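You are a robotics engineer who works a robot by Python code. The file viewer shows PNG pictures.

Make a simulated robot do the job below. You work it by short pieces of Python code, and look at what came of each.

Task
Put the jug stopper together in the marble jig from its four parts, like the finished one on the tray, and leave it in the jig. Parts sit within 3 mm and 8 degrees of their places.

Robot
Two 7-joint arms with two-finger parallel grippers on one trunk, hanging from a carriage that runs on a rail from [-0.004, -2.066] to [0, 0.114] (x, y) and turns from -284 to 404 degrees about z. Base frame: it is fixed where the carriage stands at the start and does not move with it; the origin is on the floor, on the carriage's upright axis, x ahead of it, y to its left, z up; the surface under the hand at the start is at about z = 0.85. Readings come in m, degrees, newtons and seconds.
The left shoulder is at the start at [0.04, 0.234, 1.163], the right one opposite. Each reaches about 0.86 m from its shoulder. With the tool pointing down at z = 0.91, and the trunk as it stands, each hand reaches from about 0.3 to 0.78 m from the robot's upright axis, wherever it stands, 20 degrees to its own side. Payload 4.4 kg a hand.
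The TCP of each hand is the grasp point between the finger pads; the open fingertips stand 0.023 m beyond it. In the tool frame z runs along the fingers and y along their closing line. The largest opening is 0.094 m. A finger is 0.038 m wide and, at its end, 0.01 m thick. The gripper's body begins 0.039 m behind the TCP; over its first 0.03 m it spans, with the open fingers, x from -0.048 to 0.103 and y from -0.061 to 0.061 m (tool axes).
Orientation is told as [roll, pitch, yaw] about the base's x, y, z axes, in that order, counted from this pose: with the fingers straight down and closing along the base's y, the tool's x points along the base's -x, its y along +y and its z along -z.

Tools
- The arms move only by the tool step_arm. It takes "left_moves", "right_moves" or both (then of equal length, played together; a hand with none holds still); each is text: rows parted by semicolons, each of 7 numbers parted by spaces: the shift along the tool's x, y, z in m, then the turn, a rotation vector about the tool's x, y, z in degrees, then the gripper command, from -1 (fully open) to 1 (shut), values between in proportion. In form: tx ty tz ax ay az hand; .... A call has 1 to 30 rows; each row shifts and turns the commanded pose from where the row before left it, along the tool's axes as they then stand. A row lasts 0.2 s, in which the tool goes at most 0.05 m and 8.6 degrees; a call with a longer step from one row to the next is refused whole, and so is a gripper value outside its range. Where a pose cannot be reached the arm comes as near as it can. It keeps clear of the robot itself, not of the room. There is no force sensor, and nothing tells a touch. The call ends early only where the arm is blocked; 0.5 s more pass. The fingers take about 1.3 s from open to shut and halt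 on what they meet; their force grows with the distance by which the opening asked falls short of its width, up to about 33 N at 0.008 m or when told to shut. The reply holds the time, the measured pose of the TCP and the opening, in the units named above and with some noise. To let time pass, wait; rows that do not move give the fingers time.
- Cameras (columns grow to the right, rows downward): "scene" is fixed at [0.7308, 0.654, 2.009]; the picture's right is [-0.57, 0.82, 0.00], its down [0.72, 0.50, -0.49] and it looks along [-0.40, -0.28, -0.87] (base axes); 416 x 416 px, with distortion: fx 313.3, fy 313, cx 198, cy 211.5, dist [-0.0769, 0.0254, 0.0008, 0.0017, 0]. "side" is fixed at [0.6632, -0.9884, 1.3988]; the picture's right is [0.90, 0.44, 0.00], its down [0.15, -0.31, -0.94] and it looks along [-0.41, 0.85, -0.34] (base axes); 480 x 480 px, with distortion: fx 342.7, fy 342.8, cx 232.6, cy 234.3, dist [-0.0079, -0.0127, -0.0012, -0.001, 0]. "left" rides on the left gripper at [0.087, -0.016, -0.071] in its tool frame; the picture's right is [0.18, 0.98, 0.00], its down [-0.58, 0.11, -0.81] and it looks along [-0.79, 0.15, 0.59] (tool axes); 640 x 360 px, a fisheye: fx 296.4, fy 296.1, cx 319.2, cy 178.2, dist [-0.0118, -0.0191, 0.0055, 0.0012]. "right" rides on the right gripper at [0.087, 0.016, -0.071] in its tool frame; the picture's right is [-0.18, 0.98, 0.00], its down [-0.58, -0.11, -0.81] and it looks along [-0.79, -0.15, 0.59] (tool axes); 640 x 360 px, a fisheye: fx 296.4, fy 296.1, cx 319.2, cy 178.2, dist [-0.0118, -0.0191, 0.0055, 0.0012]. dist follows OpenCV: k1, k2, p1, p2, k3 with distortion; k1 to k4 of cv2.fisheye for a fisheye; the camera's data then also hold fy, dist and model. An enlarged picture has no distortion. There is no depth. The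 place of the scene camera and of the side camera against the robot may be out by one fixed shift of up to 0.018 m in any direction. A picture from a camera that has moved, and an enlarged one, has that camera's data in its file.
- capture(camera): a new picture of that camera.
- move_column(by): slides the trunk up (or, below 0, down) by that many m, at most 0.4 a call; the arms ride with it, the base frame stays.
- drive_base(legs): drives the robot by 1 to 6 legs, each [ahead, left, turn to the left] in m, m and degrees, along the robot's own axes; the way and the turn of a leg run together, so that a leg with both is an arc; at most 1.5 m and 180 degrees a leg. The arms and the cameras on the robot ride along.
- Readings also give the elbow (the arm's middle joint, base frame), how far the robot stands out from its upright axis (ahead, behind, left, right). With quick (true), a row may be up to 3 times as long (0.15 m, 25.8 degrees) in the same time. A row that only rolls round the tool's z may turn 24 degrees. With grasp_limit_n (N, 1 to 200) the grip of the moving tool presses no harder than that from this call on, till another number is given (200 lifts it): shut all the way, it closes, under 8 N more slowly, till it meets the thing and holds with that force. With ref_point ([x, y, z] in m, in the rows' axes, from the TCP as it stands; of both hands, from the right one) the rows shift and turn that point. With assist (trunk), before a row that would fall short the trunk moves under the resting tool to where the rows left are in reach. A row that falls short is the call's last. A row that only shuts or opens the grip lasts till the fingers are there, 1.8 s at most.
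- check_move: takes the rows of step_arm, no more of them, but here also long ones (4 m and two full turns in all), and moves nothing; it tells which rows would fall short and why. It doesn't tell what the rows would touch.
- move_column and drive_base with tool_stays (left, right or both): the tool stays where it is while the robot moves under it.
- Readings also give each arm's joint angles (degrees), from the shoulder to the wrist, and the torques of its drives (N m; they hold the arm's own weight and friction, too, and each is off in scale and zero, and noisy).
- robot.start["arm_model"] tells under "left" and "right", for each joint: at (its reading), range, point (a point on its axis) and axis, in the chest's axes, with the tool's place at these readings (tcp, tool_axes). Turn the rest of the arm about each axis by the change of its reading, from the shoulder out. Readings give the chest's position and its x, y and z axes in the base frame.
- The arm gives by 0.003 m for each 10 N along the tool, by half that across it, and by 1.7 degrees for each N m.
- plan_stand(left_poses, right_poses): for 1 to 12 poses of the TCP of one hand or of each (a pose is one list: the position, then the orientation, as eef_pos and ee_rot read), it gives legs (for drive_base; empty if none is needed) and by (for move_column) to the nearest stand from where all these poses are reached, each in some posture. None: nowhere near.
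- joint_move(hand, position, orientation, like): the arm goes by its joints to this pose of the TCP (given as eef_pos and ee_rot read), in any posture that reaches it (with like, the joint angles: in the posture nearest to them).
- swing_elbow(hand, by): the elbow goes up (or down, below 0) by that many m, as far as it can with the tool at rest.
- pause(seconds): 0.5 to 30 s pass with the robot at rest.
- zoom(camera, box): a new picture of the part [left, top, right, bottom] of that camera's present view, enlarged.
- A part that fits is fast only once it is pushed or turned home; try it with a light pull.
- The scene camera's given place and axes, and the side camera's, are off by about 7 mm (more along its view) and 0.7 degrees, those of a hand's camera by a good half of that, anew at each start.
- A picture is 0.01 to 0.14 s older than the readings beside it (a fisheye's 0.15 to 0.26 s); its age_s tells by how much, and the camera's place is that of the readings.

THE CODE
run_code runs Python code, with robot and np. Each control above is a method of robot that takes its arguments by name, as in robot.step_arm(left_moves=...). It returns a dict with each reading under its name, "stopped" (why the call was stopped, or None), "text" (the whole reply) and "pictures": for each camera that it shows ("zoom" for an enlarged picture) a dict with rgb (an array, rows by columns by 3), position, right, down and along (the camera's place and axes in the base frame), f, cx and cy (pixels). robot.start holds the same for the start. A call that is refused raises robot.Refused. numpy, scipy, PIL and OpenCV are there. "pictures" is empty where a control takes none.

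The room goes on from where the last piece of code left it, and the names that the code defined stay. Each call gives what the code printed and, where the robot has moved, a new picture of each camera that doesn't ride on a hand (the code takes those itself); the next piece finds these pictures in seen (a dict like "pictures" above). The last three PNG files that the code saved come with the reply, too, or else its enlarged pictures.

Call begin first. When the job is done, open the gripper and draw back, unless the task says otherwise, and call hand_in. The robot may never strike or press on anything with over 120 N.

Request:
begin()

```text
The code runs in /workdir/runs/start0.
clock: 0.0
left_eef_pos: [0.5085, 0.357, 1.2116]
left_ee_rot: [0.1, 0.0, 0.0]
left_width: 0.0939
left_joint angles: [-30.9, 135.7, 35.1, 93.1, 127.8, -83.7, 26.9]
left_joint torques: [15.98, 8.65, 6.48, -5.66, -0.03, -0.06, 0.25]
left_elbow: [0.2051, 0.4807, 1.392]
right_eef_pos: [0.5518, -0.0949, 1.1281]
right_ee_rot: [-0.1, 0.0, 0.0]
right_width: 0.0943
right_joint angles: [91.5, 24.1, -71.4, 88.7, -89.0, 109.2, -114.9]
right_joint torques: [21.78, -1.06, 11.92, -0.71, -0.13, 0.16, -0.02]
right_elbow: [0.3919, -0.3622, 1.1818]
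trunk travel left (down, up): [-0.3, 0.47]
robot x, y, heading: [-0.0015, -0.0032, 0.1]
stands out: [0.603, 0.094, 0.567, 0.438]
chest position: [-0.0004, -0.0012, 1.163]
chest axes: [[1.0, 0.0, 0.0], [0.0, 1.0, 0.0], [0.0, 0.0, 1.0]]
at 0 s; pictures: scene, side
```

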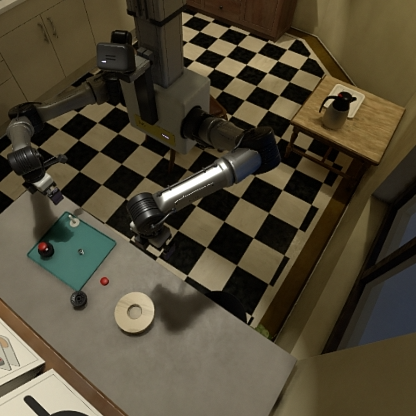

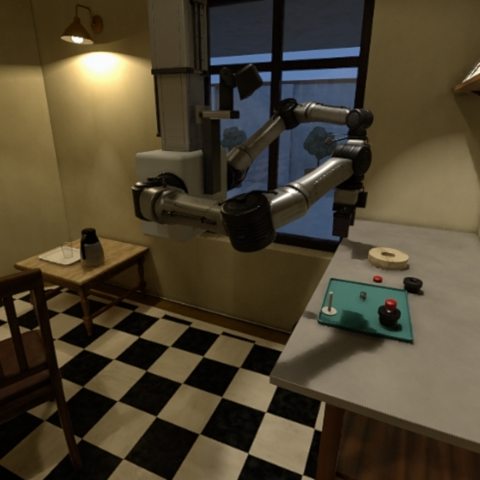

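```python
from PIL import Image
import cv2
print(robot.start.keys())
print(robot.start['arm_model'])
def sv(p,name):
    Image.fromarray(p['rgb']).save(name)
z=robot.zoom(camera='scene',box=[15,200,165,350]); print(z['text']); sv(z['pictures']['zoom'],'a.png')
z=robot.zoom(camera='side',box=[305,230,435,360]); sv(z['pictures']['zoom'],'b.png')
r=robot.capture(camera='right'); print(r['text']); sv(r['pictures']['right'],'c.png')
print({k:v for k,v in r['pictures']['right'].items() if k!='rgb'})
```

```text
dict_keys(['stopped', 'text', 'clock', 'left_eef_pos', 'left_ee_rot', 'left_width', 'left_joint angles', 'left_joint torques', 'left_elbow', 'right_eef_pos', 'right_ee_rot', 'right_width', 'right_joint angles', 'right_joint torques', 'right_elbow', 'trunk travel left (down, up)', 'robot x, y, heading', 'stands out', 'chest position', 'chest axes', 'pictures', 'arm_model'])
{'left': {'at': [-30.94, 135.75, 35.1, 93.12, 127.81, -83.67, 26.89], 'range': [[-66.0, 170.0], [-23.0, 147.0], [-147.0, 147.0], [2.0, 144.0], [-164.0, 164.0], [-115.0, 115.0], [-172.0, 172.0]], 'point': [[0.04, 0.1614, 0.0], [0.04, 0.2343, 0.0], [0.0814, 0.3127, 0.069], [0.2063, 0.4828, 0.2277], [0.3117, 0.4571, 0.2353], [0.5079, 0.3577, 0.211], [0.508, 0.3576, 0.156]], 'axis': [[0.0, -1.0, 0.0], [0.8577, 0.0, -0.5141], [-0.3682, -0.6978, -0.6144], [0.1997, 0.586, -0.7853], [-0.8866, 0.4493, 0.1098], [-0.452, -0.892, 0.0], [-0.0003, 0.0002, 1.0]], 'slides': [False, False, False, False, False, False, False], 'tcp': [0.508, 0.3576, 0.049], 'tool_axes': [[-1.0, -0.0003, -0.0003], [-0.0003, 1.0, -0.0002], [0.0003, -0.0002, -1.0]]}, 'right': {'at': [91.48, 24.06, -71.43, 88.73, -89.01, 109.19, -114.94], 'range': [[-66.0, 170.0], [-23.0, 147.0], [-147.0, 147.0], [2.0, 144.0], [-164.0, 164.0], [-115.0, 115.0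], [-172.0, 172.0]], 'point': [[0.04, -0.1614, 0.0], [0.04, -0.2344, 0.0], [0.1426, -0.2802, 0.0027], [0.3937, -0.36, 0.0191], [0.4634, -0.2841, 0.0538], [0.5516, -0.0946, 0.1266], [0.5516, -0.0946, 0.0716]], 'axis': [[0.0, -1.0, 0.0], [0.0258, 0.0, -0.9997], [0.9128, -0.4077, 0.0235], [-0.1542, -0.2908, 0.9443], [0.3983, 0.8563, 0.3288], [-0.9067, 0.4217, 0.0001], [0.0, 0.0001, -1.0]], 'slides': [False, False, False, False, False, False, False], 'tcp': [0.5516, -0.0946, -0.0354], 'tool_axes': [[-1.0, 0.0, 0.0], [0.0, 1.0, 0.0001], [0.0, 0.0001, -1.0]]}}
2.64 times; it has an f, cx and cy of its own
taken
{'position': array([ 0.4652, -0.0792,  1.1978]), 'right': array([ 0.185 ,  0.9827, -0.0012]), 'down': array([ 0.58  , -0.1082,  0.8074]), 'along': array([ 0.7933, -0.15  , -0.5901]), 'f': 296.4, 'cx': 319.2, 'cy': 178.2, 'fy': 296.1, 'dist': array([-0.0118, -0.0191,  0.0055,  0.0012]), 'model': 'fisheye', 'age_s': 0.194}
at 0 s; pictures: a.png, b.png, c.png
```

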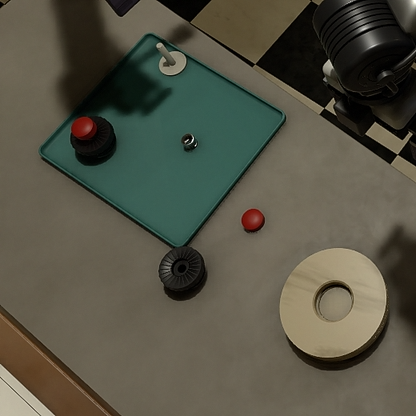

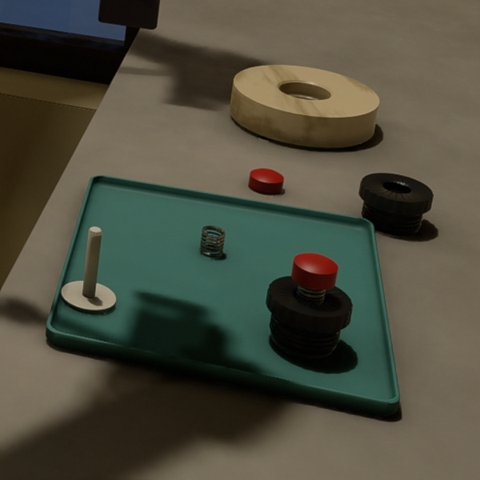

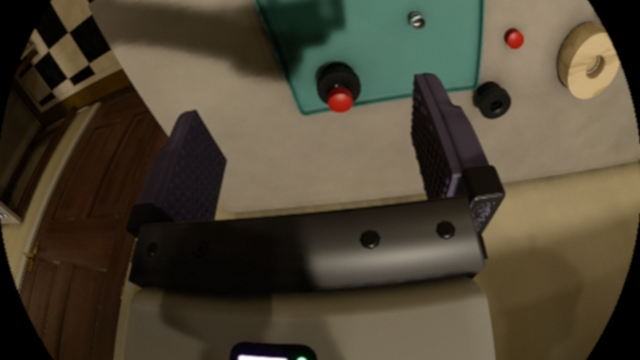

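```python
def zs(cam,box,name):
    z=robot.zoom(camera=cam,box=box); p=z['pictures']['zoom']; sv(p,name); return p
p1=zs('side',[370,290,410,330],'a.png')
p2=zs('side',[315,283,351,319],'b.png')
p3=zs('side',[365,240,425,300],'c.png')
print({k:v for k,v in p1.items() if k!='rgb'})
```

```text
{'position': array([ 0.6632, -0.9884,  1.3988]), 'right': array([0.9002, 0.4355, 0.    ]), 'down': array([ 0.1481, -0.3061, -0.9404]), 'along': array([-0.4095,  0.8466, -0.34  ]), 'f': 4039.2, 'cx': -1625.4, 'cy': -657.9, 'age_s': 0.042}
at 0 s; pictures: a.png, b.png, c.png
```

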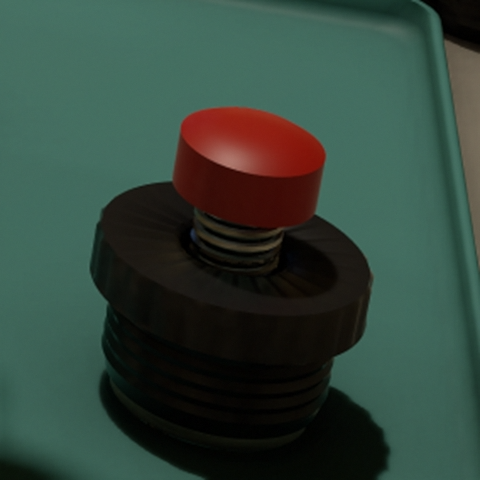

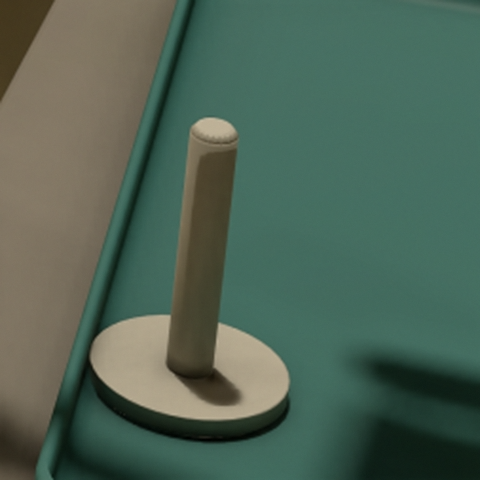

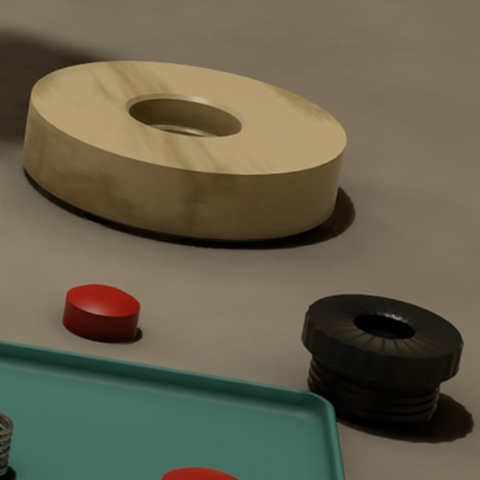

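```python
from scipy.spatial.transform import Rotation as Rot
R0=np.diag([-1.,1,-1])
def Rrpy(rpy): return Rot.from_euler('xyz',rpy,degrees=True).as_matrix()@R0
def rpyR(R): return Rot.from_matrix(R@R0.T).as_euler('xyz',degrees=True)
def ray(p,u,v):
    fy=p.get('fy',p['f'])
    K=np.array([[p['f'],0,p['cx']],[0,fy,p['cy']],[0,0,1]])
    pt=np.array([[[u,v]]],float)
    if p.get('model')=='fisheye': n=cv2.fisheye.undistortPoints(pt,K,np.array(p['dist']))[0,0]
    elif p.get('dist') is not None: n=cv2.undistortPoints(pt,K,np.array(p['dist']))[0,0]
    else: n=np.array([(u-p['cx'])/p['f'],(v-p['cy'])/fy])
    d=n[0]*p['right']+n[1]*p['down']+p['along']
    return np.array(p['position']),d/np.linalg.norm(d)
def proj(p,X):
    X=np.atleast_2d(X)-p['position']
    c=np.stack([X@p['right'],X@p['down'],X@p['along']],1)
    fy=p.get('fy',p['f'])
    K=np.array([[p['f'],0,p['cx']],[0,fy,p['cy']],[0,0,1]])
    if p.get('model')=='fisheye': return cv2.fisheye.projectPoints(c[None],np.zeros(3),np.zeros(3),K,np.array(p['dist']))[0][0]
    if p.get('dist') is not None: return cv2.projectPoints(c,np.zeros(3),np.zeros(3),K,np.array(p['dist']))[0][:,0]
    return np.stack([c[:,0]/c[:,2]*p['f']+p['cx'],c[:,1]/c[:,2]*fy+p['cy']],1)
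def onz(p,u,v,z):
    o,d=ray(p,u,v); return o+d*(z-o[2])/d[2]
def tri(rays):
    A=np.zeros((3,3));b=np.zeros(3)
    for o,d in rays:
        M=np.eye(3)-np.outer(d,d);A+=M;b+=M@o
    X=np.linalg.solve(A,b)
    return X,[float(np.linalg.norm((np.eye(3)-np.outer(d,d))@(X-o))) for o,d in rays]
np.set_printoptions(precision=4,suppress=True)
ps=zs('scene',[15,200,165,350],'a.png'); pd=zs('side',[305,230,435,360],'b.png')
pr=r['pictures']['right']
for n,a,b,c in [('button',(252,218),(266,175),(514,39)),('body',(181,268),(397,185),(495,104)),('jig',(334,301),(305,90),(597,66)),('model',(83,126),(315,263),(340,101)),('spring',(189,140),(212,230),(417,21)),('stemtop',(160,45),(95,229),None),('disc',(172,63),(89,295),None)]:
    rs=[ray(ps,*a),ray(pd,*b)]
    print(n,tri(rs), tri(rs+[ray(pr,*c)]) if c else '')
l=robot.capture(camera='left'); sv(l['pictures']['left'],'c.png')
```

```text
button (array([0.6533, 0.168 , 0.8637]), [0.0004036304373614806, 0.0004036304373615485]) (array([0.652 , 0.165 , 0.8602]), [0.0014927436322268444, 0.004653399064309095, 0.0050770904223035795])
body (array([0.7592, 0.1472, 0.887 ]), [1.258530287261371e-05, 1.2585302872772981e-05]) (array([0.7579, 0.1437, 0.8823]), [0.0018931064067940896, 0.005774485692519359, 0.006358490616061145])
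jig (array([0.6752, 0.3433, 0.8863]), [0.0007708489319814351, 0.0007708489319816352]) (array([0.6737, 0.3427, 0.8831]), [0.0006584561590656812, 0.0039383325434508365, 0.004287833523453419])
model (array([ 0.6967, -0.0946,  0.9233]), [0.00048578134487274285, 0.0004857813448726758]) (array([ 0.6949, -0.0958,  0.9207]), [0.0013366451765733282, 0.0036714472159583606, 0.004604064537201893])
spring (array([0.6208, 0.0164, 0.8748]), [8.180410990993787e-05, 8.180410991001602e-05]) (array([0.6194, 0.0128, 0.8726]), [0.0023399782722498506, 0.003844278995850215, 0.004726389411281334])
stemtop (array([ 0.5422, -0.1047,  0.9184]), [0.0007753978400475308, 0.0007753978400477117]) 
disc (array([ 0.5436, -0.106 ,  0.8607]), [0.0005052560312065647, 0.0005052560312066463])
at 0 s; pictures: a.png, b.png, c.png
```

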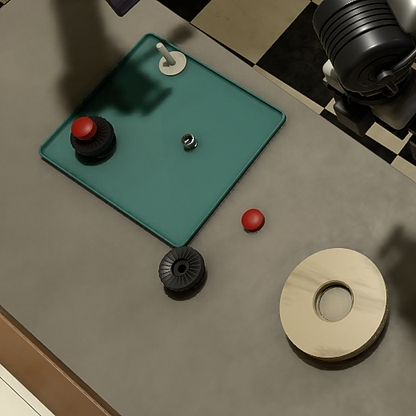

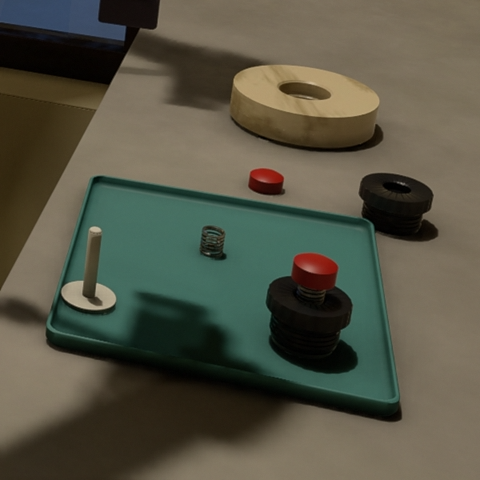

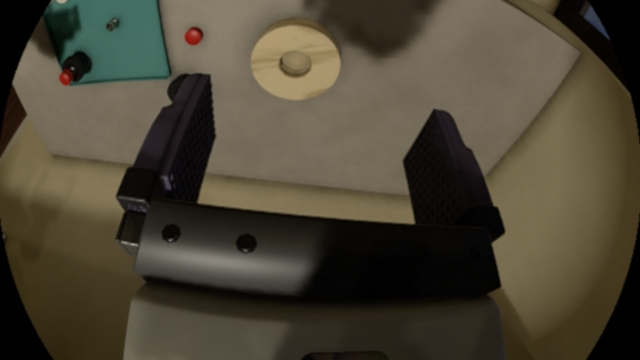

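```python
S=dict(robot.start)
GR={'left':-1.0,'right':-1.0}
def upd(r):
    for k,v in r.items():
        if k not in('pictures',): S[k]=v
    if r.get('stopped'): print('STOPPED:',r['stopped'])
    return r
def pose(h): return np.array(S[h+'_eef_pos'],float),Rrpy(S[h+'_ee_rot'])
def mkrows(p0,Ra,p1,Rb,g,step=0.03,astep=6,n=None):
    rv=Rot.from_matrix(Ra.T@Rb).as_rotvec()
    if n is None: n=max(1,int(np.ceil(max(np.linalg.norm(p1-p0)/step,np.degrees(np.linalg.norm(rv))/astep))))
    rows=[];R=Ra.copy();dR=Rot.from_rotvec(rv/n).as_matrix()
    for i in range(n):
        t=R.T@((p1-p0)/n)
        rows.append(list(t)+list(np.degrees(rv/n))+[g]); R=R@dR
    return rows
def txt(rows): return '; '.join(' '.join('%.6f'%x for x in r) for r in rows)
def show(h): print(h,np.array(S[h+'_eef_pos']),S[h+'_ee_rot'],'w',S[h+'_width'],'q',S[h+'_joint angles'],'t',S['clock'])
def play(h,rows,**kw):
    for i in range(0,len(rows),30):
        r=upd(robot.step_arm(**{h+'_moves':txt(rows[i:i+30])},**kw))
        if r.get('stopped'): break
    return r
def goto(h,p,rpy=None,g=None,step=0.03,astep=6,check=False,**kw):
    p0,Ra=pose(h)
    Rb=Ra if rpy is None else (rpy if np.shape(rpy)==(3,3) else Rrpy(rpy))
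    if g is not None and not check: GR[h]=g
    rows=mkrows(p0,Ra,np.array(p,float),Rb,GR[h],step,astep)
    if check:
        print(robot.check_move(**{h+'_moves':txt(rows[:30])})['text']); return
    r=play(h,rows,**kw); show(h); return r
def cap(c,name=None):
    p=robot.capture(camera=c)['pictures'][c]
    if name: sv(p,name)
    return p
goto('right',[0.46,-0.10,0.96],[0,0,0],check=True)
print(robot.plan_stand(left_poses=[[0.675,0.343,0.87,0,0,0],[0.675,0.343,1.0,0,0,0],[0.759,0.145,0.87,0,0,0],[0.759,0.145,1.0,0,0,0],[0.652,0.166,0.87,0,0,0],[0.62,0.015,0.87,0,0,0],[0.543,-0.105,0.88,0,0,0]])['text'])
```

```text
every row is in reach
legs: [[0.0, 0.0, -60.0]]
by: 0.0
at 0 s; pictures: scene, side
```

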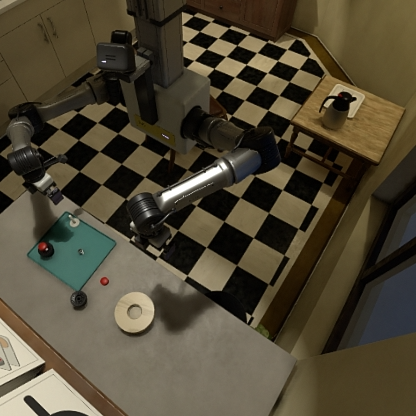

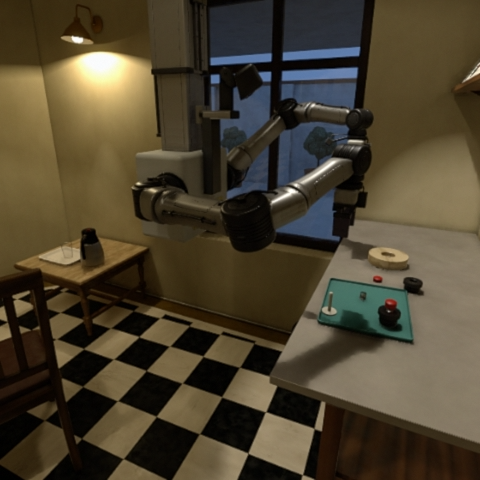

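```python
goto('right',[0.48,-0.10,0.96],[0,0,0])
pr1=cap('right','a.png')
def zat(c,X,half,name=None,p=None):
    p=p or cap(c)
    u,v=proj(p,X)[0]; H,W=p['rgb'].shape[:2]
    hv=half; hu=half*W/H
    box=[u-hu,v-hv,u+hu,v+hv]
    dx=max(0,-box[0])-max(0,box[2]-W); dy=max(0,-box[1])-max(0,box[3]-H)
    box=[int(round(x)) for x in (box[0]+dx,box[1]+dy,box[2]+dx,box[3]+dy)]
    z=robot.zoom(camera=c,box=box)['pictures']['zoom']
    if name: sv(z,name)
    return z
zv=zat('right',[0.543,-0.105,0.885],60,'b.png')
zm=zat('right',[0.696,-0.095,0.89],40,'c.png')
print({k:(v if k!='rgb' else v.shape) for k,v in zv.items()})
```

```text
right [ 0.4789 -0.0993  0.9579] [-0.1, -0.1, 0.0] w 0.0943 q [81.8, 32.3, -86.4, 108.7, -96.9, 91.4, -103.9] t 1.9
{'position': array([ 0.3925, -0.0842,  1.031 ]), 'right': array([0.185 , 0.9827, 0.0003]), 'down': array([ 0.5811, -0.1096,  0.8064]), 'along': array([ 0.7925, -0.149 , -0.5914]), 'f': 812.7, 'cx': 285.8, 'cy': 440.1, 'age_s': 0.196, 'rgb': (640, 640, 3)}
at 2 s; pictures: scene, side, a.png, b.png, c.png
```

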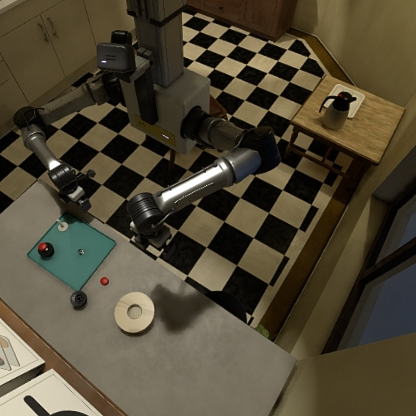

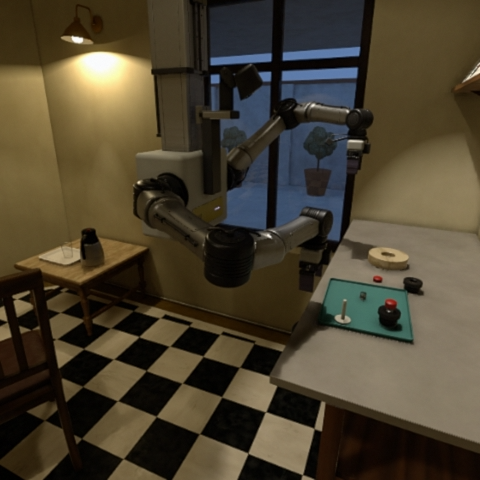

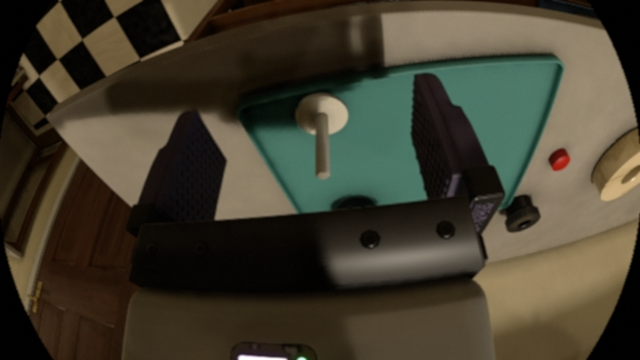

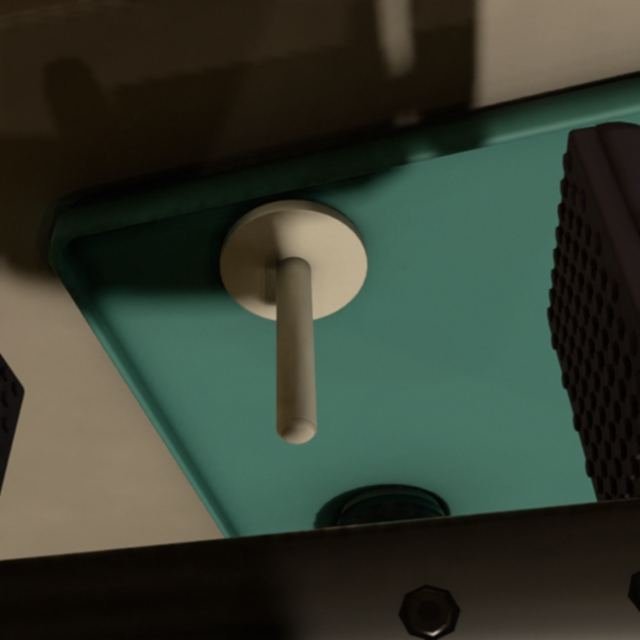

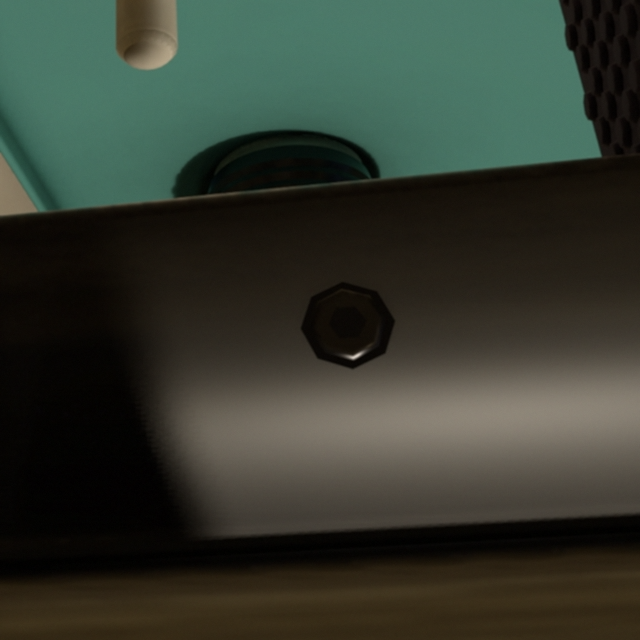

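```python
ps2=zs('scene',[15,200,165,350],'a.png'); pd2=zs('side',[305,230,435,360],'b.png')
print(onz(zv,294,262,0.861), onz(zv,297,432,0.918))
d=np.abs(pd2['rgb'].astype(int)-pd['rgb'].astype(int)).astype(np.uint8)
Image.fromarray(np.clip(d.astype(int)*3,0,255).astype(np.uint8)).save('c.png')
```

```text
[ 0.5401 -0.1097  0.861 ] [ 0.5413 -0.1095  0.918 ]
at 2 s; pictures: a.png, b.png, c.png
```

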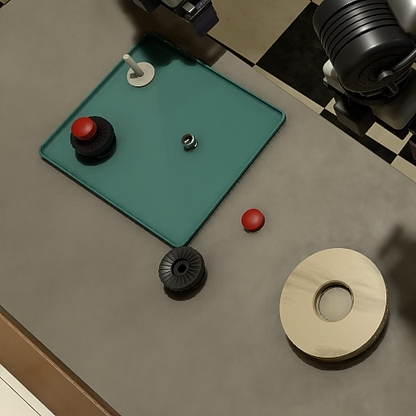

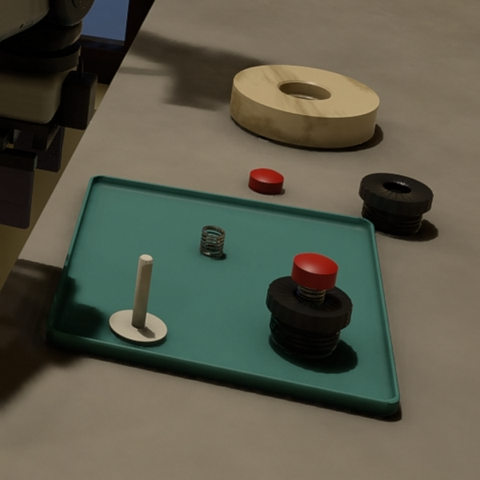

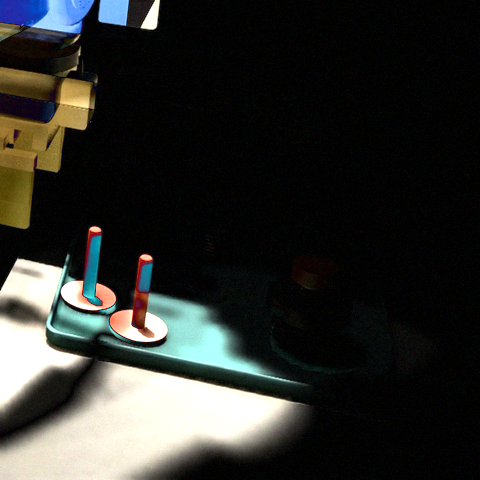

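```python
print(tri([ray(ps2,127,57),ray(pd2,146,257)]),tri([ray(ps2,141,74),ray(pd2,138,325)]))
pr2=cap('right','a.png')
upd(robot.pause(seconds=2))
pr3=cap('right','b.png')
pd3=zs('side',[305,230,435,360],'c.png')
```

```text
(array([ 0.5842, -0.1301,  0.9182]), [0.0005431610906069098, 0.0005431610906070331]) (array([ 0.5847, -0.1315,  0.8605]), [0.0006603655179918788, 0.0006603655179919431])
at 4 s; pictures: scene, side, a.png, b.png, c.png
```

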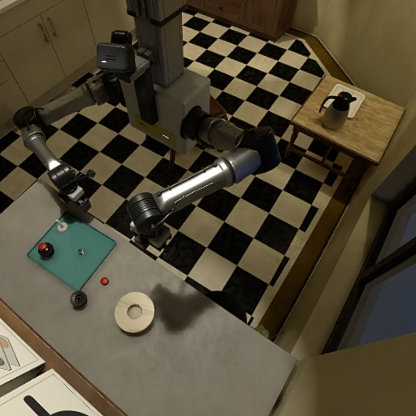

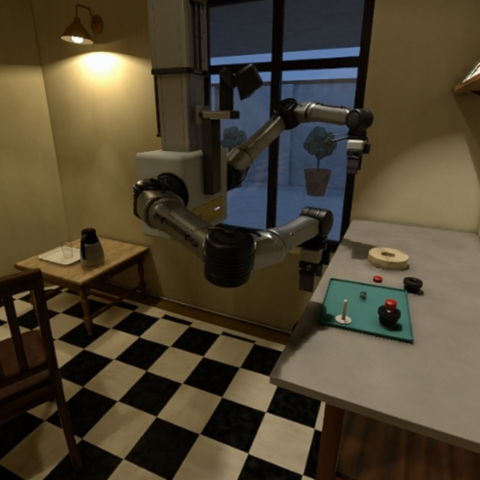

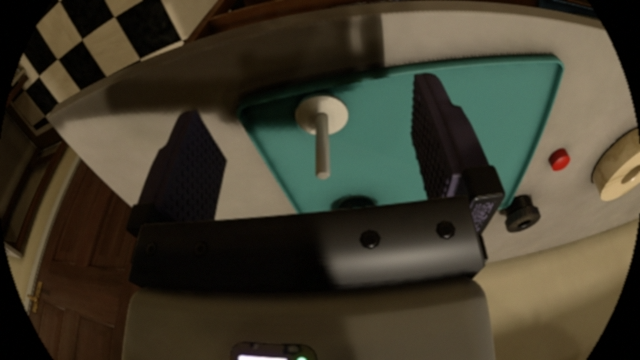

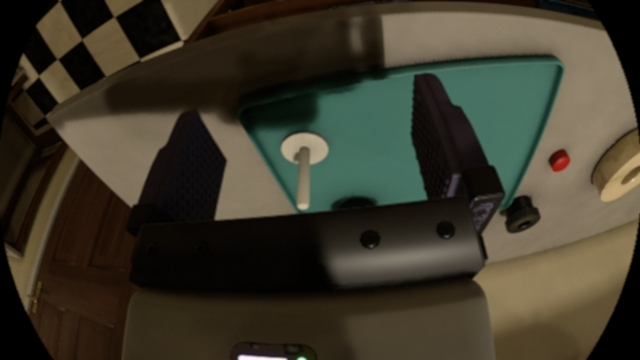

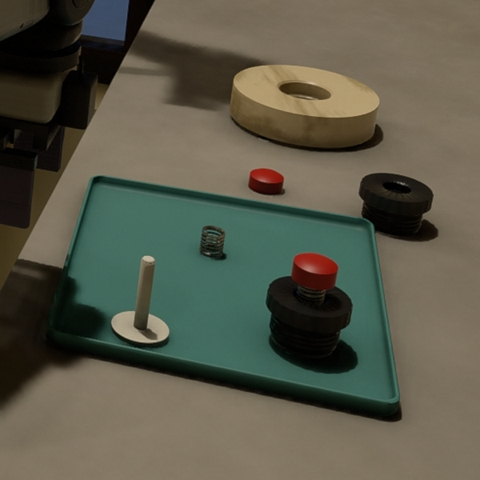

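```python
goto('right',[0.45,-0.15,1.15],[0,0,0])
print(S['right_elbow'],S['left_elbow'],S['stands out'])
r=upd(robot.drive_base(legs=[[0,0,-45]])); print(r['text'])
```

```text
right [ 0.4499 -0.1493  1.1516] [-0.1, 0.0, 0.0] w 0.0943 q [104.0, 39.5, -82.1, 111.9, -73.4, 101.3, -105.2] t 5.9
[0.3373, -0.4481, 1.2399] [0.2068, 0.4837, 1.3885] [0.56, 0.094, 0.566, 0.518]
clock: 8.2
left_eef_pos: [0.6108, -0.1076, 1.2132]
left_ee_rot: [0.0, 0.0, -45.0]
left_width: 0.0939
left_joint angles: [-30.9, 135.9, 35.0, 93.0, 127.9, -83.7, 26.8]
left_joint torques: [16.14, 8.15, 6.26, -5.57, -0.1, 0.02, 0.22]
left_elbow: [0.4879, 0.1934, 1.3918]
right_eef_pos: [0.2109, -0.4252, 1.1512]
right_ee_rot: [0.0, 0.1, -45.0]
right_width: 0.0943
right_joint angles: [104.0, 39.5, -82.1, 112.0, -73.4, 101.2, -105.2]
right_joint torques: [18.37, -2.21, 11.43, -2.71, 0.06, -0.01, 0.07]
right_elbow: [-0.078, -0.5571, 1.2411]
trunk travel left (down, up): [-0.299, 0.471]
robot x, y, heading: [-0.0008, 0.0044, -45.2]
stands out: [0.56, 0.094, 0.565, 0.519]
chest position: [-0.001, 0.0001, 1.1633]
chest axes: [[0.7066, -0.7076, 0.0], [0.7076, 0.7066, -0.0005], [0.0003, 0.0004, 1.0]]
at 8 s; pictures: scene, side
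```

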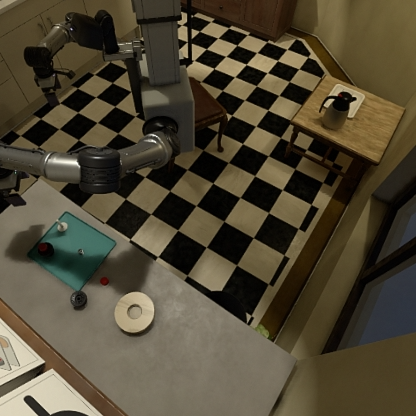

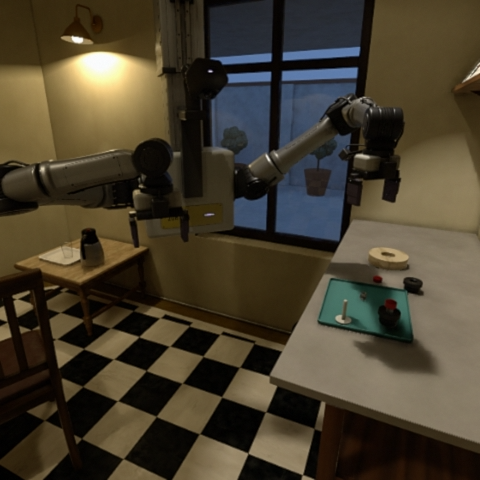

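```python
for P in [[0.675,0.343,0.89],[0.759,0.145,0.88],[0.586,-0.133,0.9],[0.62,0.015,0.88]]:
    for yaw in (0,-45):
        p0,Ra=pose('left'); rows=mkrows(p0,Ra,np.array(P),Rrpy([0,0,yaw]),-1,0.04,8)
        print(P,yaw,robot.check_move(left_moves=txt(rows))['text'])
goto('left',[0.64,0.33,1.0],[0,0,0])
upd(robot.pause(seconds=0.5))
pl=cap('left','a.png')
zj=zat('left',[0.675,0.343,0.88],50,'b.png')
```

```text
[0.675, 0.343, 0.89] 0 every row is in reach
[0.675, 0.343, 0.89] -45 every row is in reach
[0.759, 0.145, 0.88] 0 every row is in reach
[0.759, 0.145, 0.88] -45 every row is in reach
[0.586, -0.133, 0.9] 0 every row is in reach
[0.586, -0.133, 0.9] -45 every row is in reach
[0.62, 0.015, 0.88] 0 every row is in reach
[0.62, 0.015, 0.88] -45 every row is in reach
left [0.6396 0.3329 0.9989] [0.2, -0.1, 0.0] w 0.0939 q [39.5, 120.5, -67.6, 103.0, 109.3, -63.1, 27.9] t 12.2
at 13 s; pictures: scene, side, a.png, b.png
```

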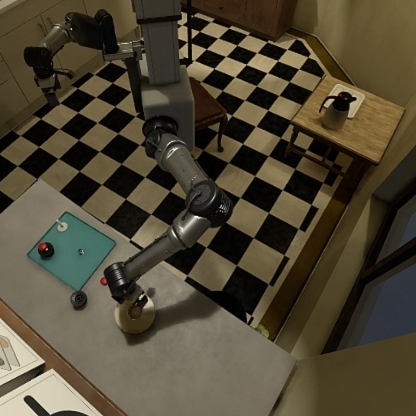

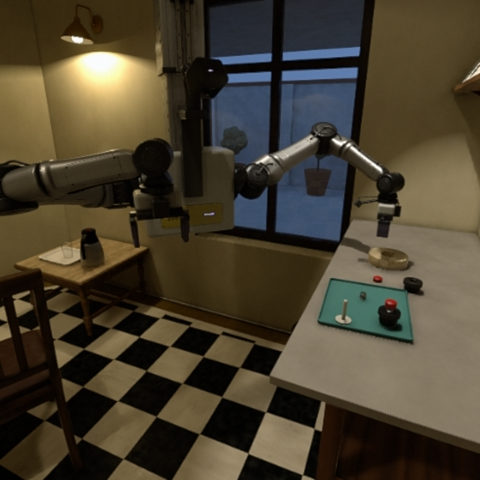

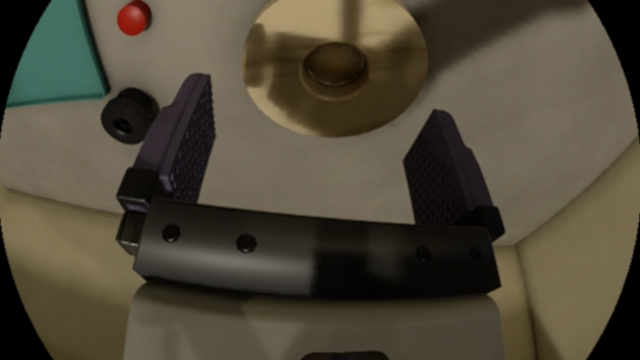

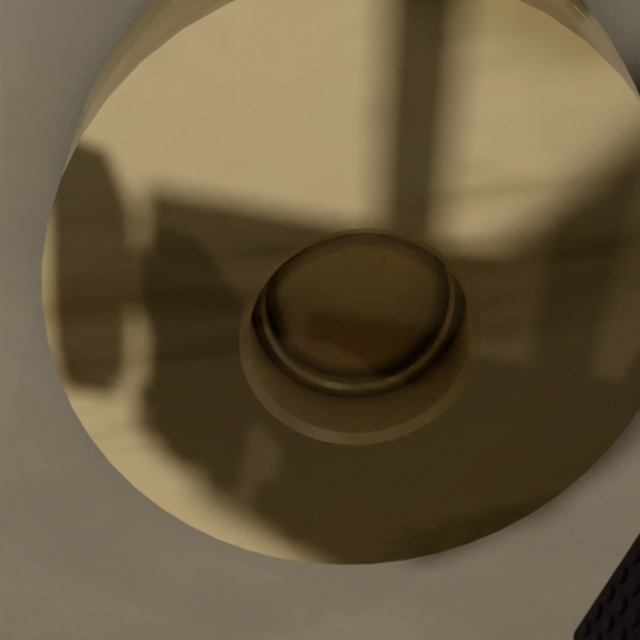

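```python
for i in range(4):
    r=robot.capture(camera='left'); p=r['pictures']['left']
    print(p['position'],p['along'],r.keys() if i==0 else '')
for i in range(5):
    r=upd(robot.pause(seconds=0.5)); p=cap('left'); print(r['left_eef_pos'],r['left_ee_rot'],r['left_width'],p['position'],p['along'],r['left_joint torques'])
P,R=pose('left')
print(R.T@(p['position']-P),R.T@p['right'],R.T@p['down'],R.T@p['along'])
```

```text
[0.5534 0.3169 1.0694] [ 0.7929  0.15   -0.5906] dict_keys(['stopped', 'text', 'taken', 'pictures'])
[0.5534 0.3169 1.0694] [ 0.7929  0.15   -0.5906] 
[0.5534 0.3169 1.0694] [ 0.7929  0.15   -0.5906] 
[0.5534 0.3169 1.0694] [ 0.7929  0.15   -0.5906] 
[0.6395, 0.3328, 0.9991] [0.2, -0.1, 0.0] 0.0939 [0.5533 0.3168 1.0694] [ 0.7929  0.1499 -0.5907] [1.46, 15.04, 6.74, -3.27, -0.08, -0.06, 0.23]
[0.6396, 0.3327, 0.9991] [0.2, -0.1, 0.0] 0.0939 [0.5533 0.3168 1.0693] [ 0.7929  0.1498 -0.5908] [1.61, 15.68, 6.76, -3.34, -0.02, -0.06, 0.22]
[0.6396, 0.3327, 0.9991] [0.2, -0.1, 0.0] 0.0939 [0.5533 0.3168 1.0693] [ 0.7929  0.1497 -0.5907] [1.79, 15.65, 6.44, -3.54, -0.03, -0.06, 0.22]
[0.6396, 0.3327, 0.9991] [0.2, -0.1, 0.0] 0.0939 [0.5533 0.3168 1.0693] [ 0.7929  0.1498 -0.5907] [1.71, 15.86, 6.65, -3.42, -0.08, -0.05, 0.25]
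[0.6396, 0.3328, 0.9991] [0.2, -0.1, 0.0] 0.0939 [0.5533 0.3168 1.0694] [ 0.7929  0.1498 -0.5907] [1.49, 15.69, 6.47, -3.75, -0.08, 0.01, 0.21]
[ 0.0862 -0.0158 -0.0705] [0.185  0.9828 0.0023] [-0.582   0.1114 -0.8055] [-0.7919  0.1477  0.5926]
at 15 s; pictures: scene, side
```

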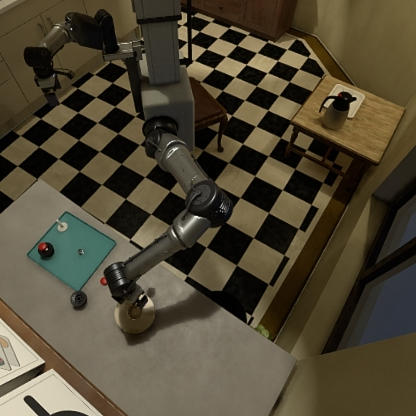

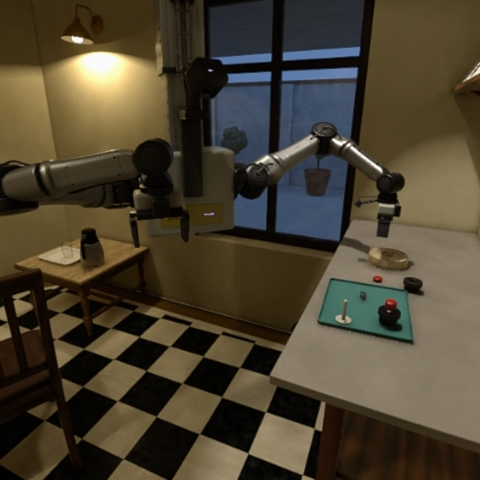

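```python
BT=np.array([0.652,0.166,0.860])
views=[]
def zbox(c,X,half,name=None,p=None):
    p=p or cap(c)
    u,v=proj(p,X)[0]; H,W=p['rgb'].shape[:2]
    box=[u-half,v-half,u+half,v+half]
    dx=max(0,-box[0])-max(0,box[2]-W); dy=max(0,-box[1])-max(0,box[3]-H)
    box=[int(round(x)) for x in (box[0]+dx,box[1]+dy,box[2]+dx,box[3]+dy)]
    z=robot.zoom(camera=c,box=box)['pictures']['zoom']
    if name: sv(z,name)
    return z
def settle(t=0.5): upd(robot.pause(seconds=t))
def calview(rpy,tl):
    R=Rrpy(rpy); P=BT-R@np.array(tl)
    assert P[2]>0.925
    goto('left',P,rpy); settle()
    p=cap('left'); z=zbox('left',BT,55,p=p)
    views.append(dict(p=p,z=z,pose=pose('left')))
goto('left',[0.62,0.17,1.0],[0,0,0])
for rpy,tl in [([0,0,0],[-0.02,0,0.07]),([0,0,0],[-0.10,0.02,0.12]),([0,0,0],[0.0,-0.04,0.09]),([0,0,-45],[-0.02,0,0.07]),([0,0,-90],[-0.02,0,0.07]),([0,0,-90],[-0.06,0.04,0.12]),([0,0,-20],[-0.03,0.04,0.10]),([0,0,45],[-0.02,0,0.07]),([0,0,80],[-0.02,0,0.07])]:
    calview(rpy,tl)
def montage(ims,cols,name,s=320):
    ims=[cv2.resize(i,(s,s),interpolation=cv2.INTER_AREA) for i in ims]
    while len(ims)%cols: ims.append(np.zeros_like(ims[0]))
    Image.fromarray(np.vstack([np.hstack(ims[i:i+cols]) for i in range(0,len(ims),cols)])).save(name)
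montage([v['z']['rgb'] for v in views],3,'a.png')
for v in views:
    P,R=v['pose'];p=v['p']; print(R.T@(p['position']-P),R.T@p['right'],R.T@p['along'])
```

```text
left [0.6215 0.1692 1.001 ] [0.0, 0.3, 0.1] w 0.0939 q [31.3, 108.0, -45.0, 115.3, 99.3, -72.6, 57.7] t 17.1
left [0.6314 0.1655 0.9286] [-0.2, -0.3, 0.1] w 0.0939 q [27.4, 102.3, -49.9, 112.3, 92.1, -65.4, 59.1] t 18.1
left [0.5526 0.1456 0.9818] [0.0, 0.0, -0.3] w 0.0939 q [32.1, 110.0, -49.2, 129.4, 93.8, -67.6, 70.1] t 19.8
left [0.6509 0.2059 0.9505] [0.1, -0.1, 0.1] w 0.0939 q [30.4, 106.2, -53.4, 107.6, 97.6, -65.3, 50.0] t 21.8
left [0.6394 0.1806 0.9295] [-0.2, 0.0, -45.1] w 0.0939 q [29.7, 102.7, -52.8, 110.2, 93.3, -65.3, 10.8] t 24.3
left [0.6507 0.1865 0.9298] [0.2, 0.2, -90.0] w 0.0939 q [29.9, 102.3, -52.4, 107.8, 93.7, -66.1, -36.2] t 26.7
left [0.6141 0.2254 0.981 ] [-0.2, 0.0, -90.3] w 0.0939 q [33.5, 115.3, -56.7, 115.3, 102.0, -63.4, -41.3] t 28.2
left [0.6096 0.1389 0.9603] [0.2, 0.2, -20.0] w 0.0939 q [25.2, 103.5, -41.8, 117.9, 93.7, -70.4, 44.6] t 31.4
left [0.6375 0.1523 0.9302] [-0.3, 0.1, 45.1] w 0.0939 q [22.5, 100.6, -42.9, 111.3, 92.1, -67.6, 105.1] t 34.5
left [0.648  0.1449 0.9301] [-0.1, 0.1, 80.3] w 0.0939 q [22.2, 98.2, -40.5, 109.0, 91.5, -70.4, 139.8] t 36.6
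[ 0.0872 -0.0152 -0.0706] [0.1855 0.9826 0.0004] [-0.7935  0.1496  0.5899]
[ 0.088  -0.0166 -0.0689] [0.1834 0.983  0.0008] [-0.793   0.1474  0.5912]
[ 0.0872 -0.0151 -0.0689] [ 0.1834  0.983  -0.0003] [-0.7921  0.148   0.5922]
[ 0.087  -0.0155 -0.0709] [ 0.1847  0.9828 -0.    ] [-0.7927  0.149   0.5912]
[ 0.0864 -0.0164 -0.072 ] [0.1836 0.983  0.0007] [-0.7915  0.1473  0.5933]
[ 0.0877 -0.0174 -0.0698] [ 0.1838  0.983  -0.0001] [-0.7933  0.1484  0.5905]
[ 0.0884 -0.0151 -0.071 ] [0.1825 0.9833 0.0012] [-0.7941  0.1467  0.5898]
[ 0.0868 -0.0157 -0.0705] [0.1797 0.9838 0.0009] [-0.7937  0.1445  0.5908]
[ 0.0846 -0.0175 -0.0719] [0.1842 0.9829 0.0003] [-0.7924  0.1483  0.5917]
at 37 s; pictures: scene, side, a.png
```

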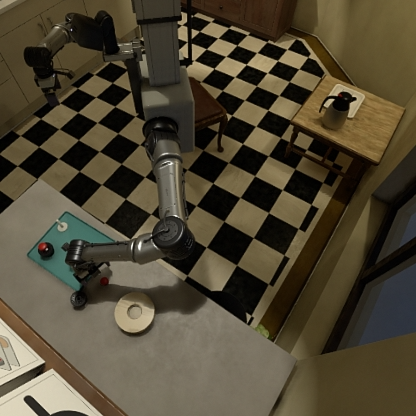

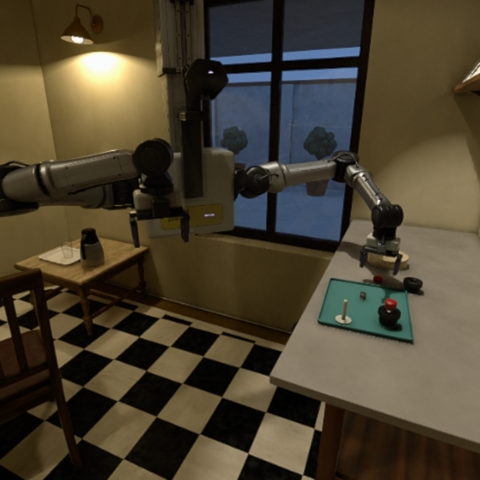

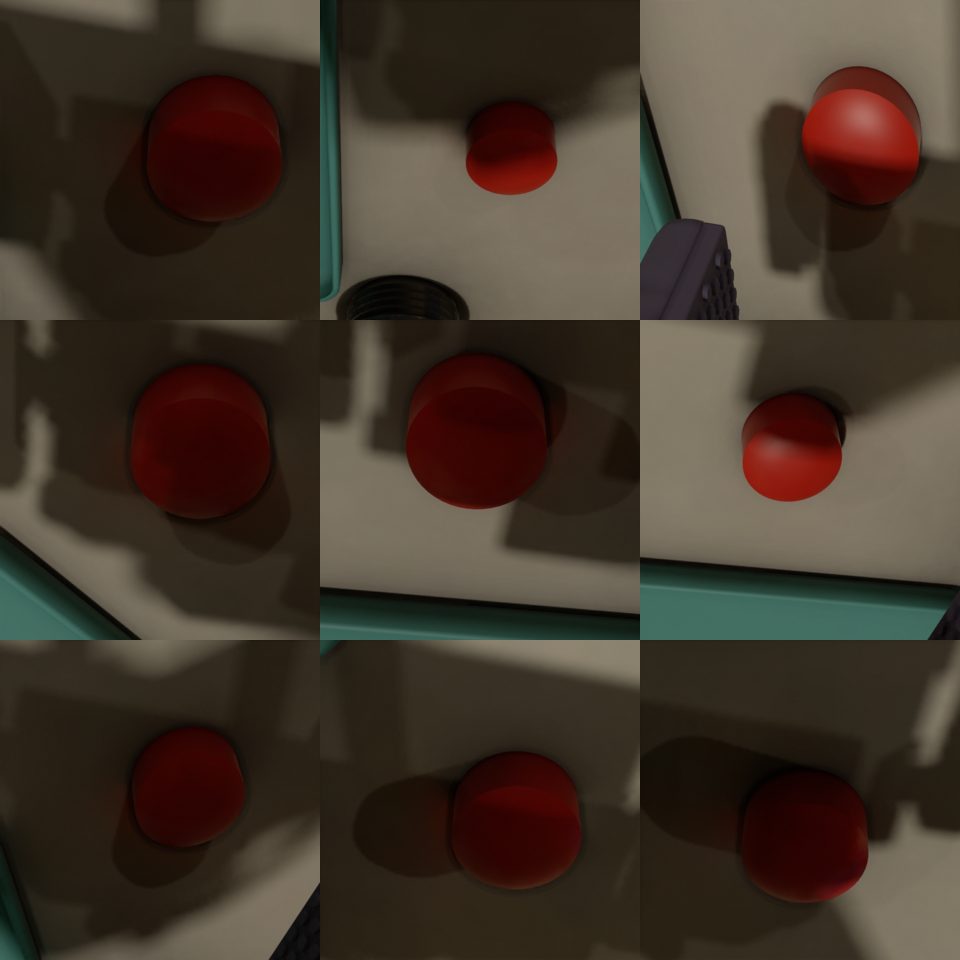

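```python
goto('left',[0.62,0.17,0.98],[0,0,0])
for rpy,tl in [([0,-20,0],[-0.02,0,0.10]),([0,20,0],[-0.03,0,0.10]),([20,0,0],[-0.02,0,0.11]),([-20,0,0],[-0.02,0,0.11]),([0,0,0],[-0.07,0,0.20])]:
    calview(rpy,tl)
goto('left',[0.62,0.17,1.0],[0,0,0])
def redmask(im):
    im=im.astype(float)+2
    m=(im[...,0]/(im[...,1]+im[...,2])>1.45)|((im[...,0]>90)&(im[...,0]>1.45*im[...,1]))
    m=cv2.morphologyEx(m.astype(np.uint8),cv2.MORPH_OPEN,np.ones((5,5),np.uint8))
    cs,_=cv2.findContours(m,cv2.RETR_EXTERNAL,cv2.CHAIN_APPROX_NONE)
    return max(cs,key=cv2.contourArea)[:,0].astype(float)
ims=[]
for v in views:
    c=redmask(v['z']['rgb']); v['c']=c
    im=(255*(v['z']['rgb']/255.)**0.6).astype(np.uint8).copy(); cv2.polylines(im,[c.astype(np.int32)],True,(0,255,0),1); ims.append(im)
montage(ims,4,'a.png',300)
```

```text
left [0.6198 0.1707 0.9812] [0.0, 0.2, -0.2] w 0.0939 q [28.7, 108.5, -46.0, 115.5, 98.7, -69.0, 57.3] t 40.2
left [0.5992 0.1659 0.9472] [-0.1, -20.3, 0.3] w 0.0939 q [27.8, 111.9, -55.2, 130.0, 65.3, -53.7, 84.1] t 41.3
left [0.659  0.1671 0.9627] [-0.2, 20.3, -0.3] w 0.0939 q [26.2, 92.3, -35.4, 94.4, 106.5, -94.4, 47.2] t 43.6
left [0.6325 0.1258 0.9627] [20.2, -0.3, 0.1] w 0.0939 q [29.3, 84.7, -33.6, 112.2, 76.9, -106.6, 69.2] t 45.6
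left [0.6319 0.2045 0.9631] [-20.0, -0.1, 0.0] w 0.0939 q [39.4, 113.0, -66.2, 109.5, 119.2, -49.4, 31.9] t 47.9
left [0.5806 0.167  1.06  ] [-0.1, -0.3, 0.0] w 0.0939 q [28.6, 119.0, -39.1, 122.9, 108.1, -70.8, 58.6] t 49.7
left [0.6196 0.1696 1.001 ] [-0.1, 0.2, 0.2] w 0.0939 q [23.7, 111.2, -41.3, 115.5, 101.9, -67.9, 56.6] t 51.2
at 51 s; pictures: scene, side, a.png
```

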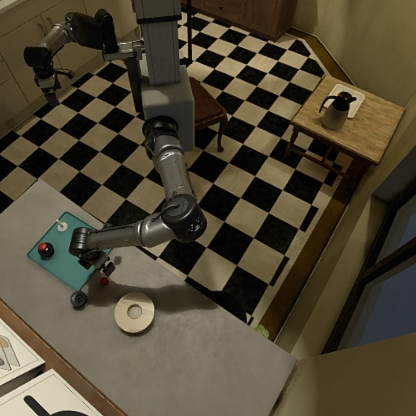

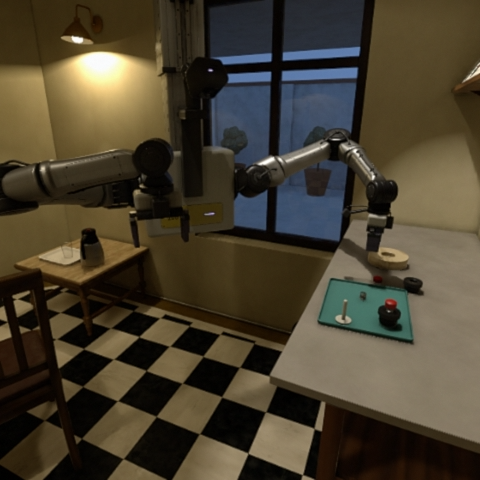

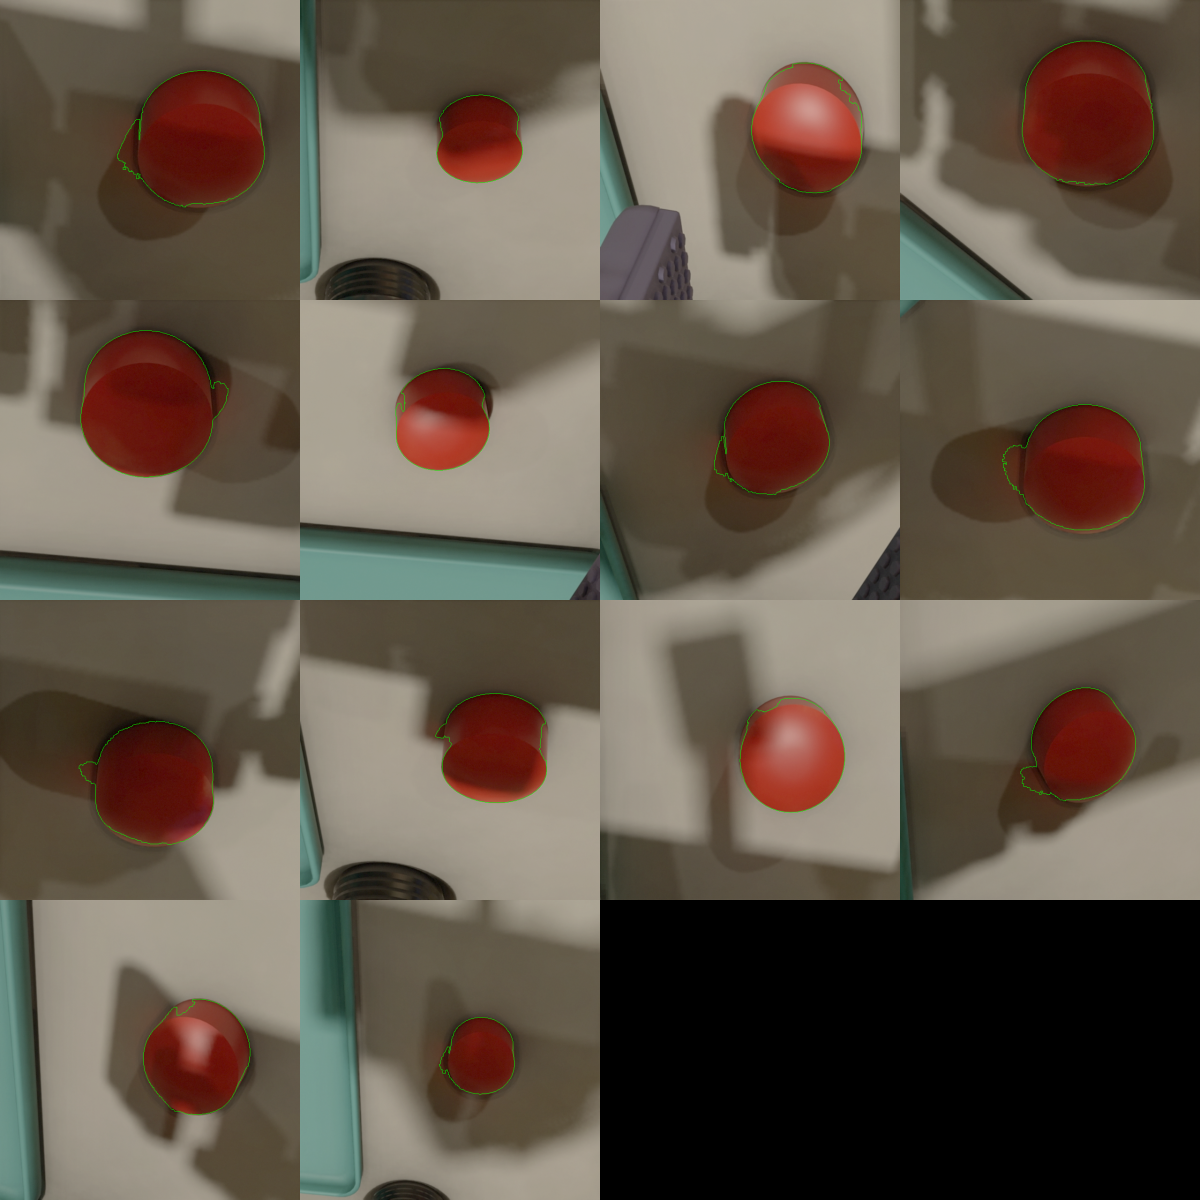

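```python
from scipy.optimize import least_squares
from scipy.spatial import ConvexHull
def corr(p,d):
    C=np.stack([p['right'],p['down'],p['along']],1)
    U,_,Vt=np.linalg.svd(C); C=U@Vt
    q=dict(p); q['position']=np.array(p['position'])+C@d[:3]
    C2=C@Rot.from_rotvec(d[3:6]).as_matrix()
    q['right'],q['down'],q['along']=C2.T
    return q
TH=np.linspace(0,2*np.pi,72,endpoint=False)
def circ(c,r,n=None,R=None):
    t=TH if n is None else np.linspace(0,2*np.pi,n,endpoint=False)
    L=np.stack([r*np.cos(t),r*np.sin(t),0*t],1)
    if R is not None: L=L@R.T
    return np.array(c)+L
def hulldist(pts,c):
    eq=ConvexHull(pts).equations
    return (c@eq[:,:2].T+eq[:,2]).max(1)
def btnmodel(x,y,z,r,h,dome):
    L=[circ([x,y,z],r),circ([x,y,z+h],r)]
    for f in (0.85,0.7,0.5,0.3): L.append(circ([x,y,z+h+dome*np.sqrt(1-f*f)*0+dome*(1-f*f)],r*f))
    return np.vstack(L)
def resid(x,usepose=False):
    M=btnmodel(*x[:6]); out=[]
    for v in views:
        z=v['z']
        if usepose:
            P,R=v['pose']; z=dict(z); z['position']=P+R@CT; z['right'],z['down'],z['along']=(R@CR).T
        q=corr(z,x[6:12])
        c=v['c'][np.linspace(0,len(v['c'])-1,80).astype(int)]
        out.append(hulldist(proj(q,M),c)+0.5)
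    out.append(x[6:9]/0.004*3); out.append(x[9:12]/0.007*3)
    return np.concatenate(out)
CT=np.mean([v['pose'][1].T@(v['p']['position']-v['pose'][0]) for v in views],0)
CR=np.mean([v['pose'][1].T@np.stack([v['p'][k] for k in('right','down','along')],1) for v in views],0)
U,_,Vt=np.linalg.svd(CR);CR=U@Vt
print(CT,CR)
x0=np.array([0.652,0.166,0.85,0.014,0.012,0.003,0,0,0,0,0,0.])
for up in (True,False):
    s=least_squares(resid,x0,args=(up,),loss='soft_l1',f_scale=3,x_scale=0.001)
    s=least_squares(resid,s.x,args=(up,),loss='cauchy',f_scale=2,x_scale=0.001)
    rr=resid(s.x,up)[:-6].reshape(len(views),-1)
    print(up,s.x[:6]*1000,s.x[6:9]*1000,np.degrees(s.x[9:]),np.median(np.abs(rr),1))
calL=s.x[6:].copy(); btnfit=s.x[:6].copy()
```

```text
[ 0.0872 -0.0157 -0.0705] [[ 0.1838 -0.5811 -0.7928]
 [ 0.983   0.1088  0.1481]
 [ 0.0002 -0.8065  0.5912]]
True [649.9621 176.1313 850.617   14.9428  12.3543   8.8214] [-0.467   4.805  -0.8373] [ 0.5776 -0.2356  0.5643] [2.6011 1.3253 2.1553 0.882  2.7508 1.6074 2.4829 4.8577 5.4167 3.4467
 9.6948 3.3702 1.0516 4.6455]
False [649.6864 177.5107 849.1019  14.939   12.2087   7.8601] [ 0.2771 -1.5881 -1.5038] [-0.8148  0.4238 -1.2075] [5.9833 2.8653 4.4768 1.5883 7.5543 0.949  4.1396 5.9357 2.9818 2.3917
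 1.6691 2.2512 5.1964 1.6691]
at 51 s; pictures: none, as the robot has not moved
```

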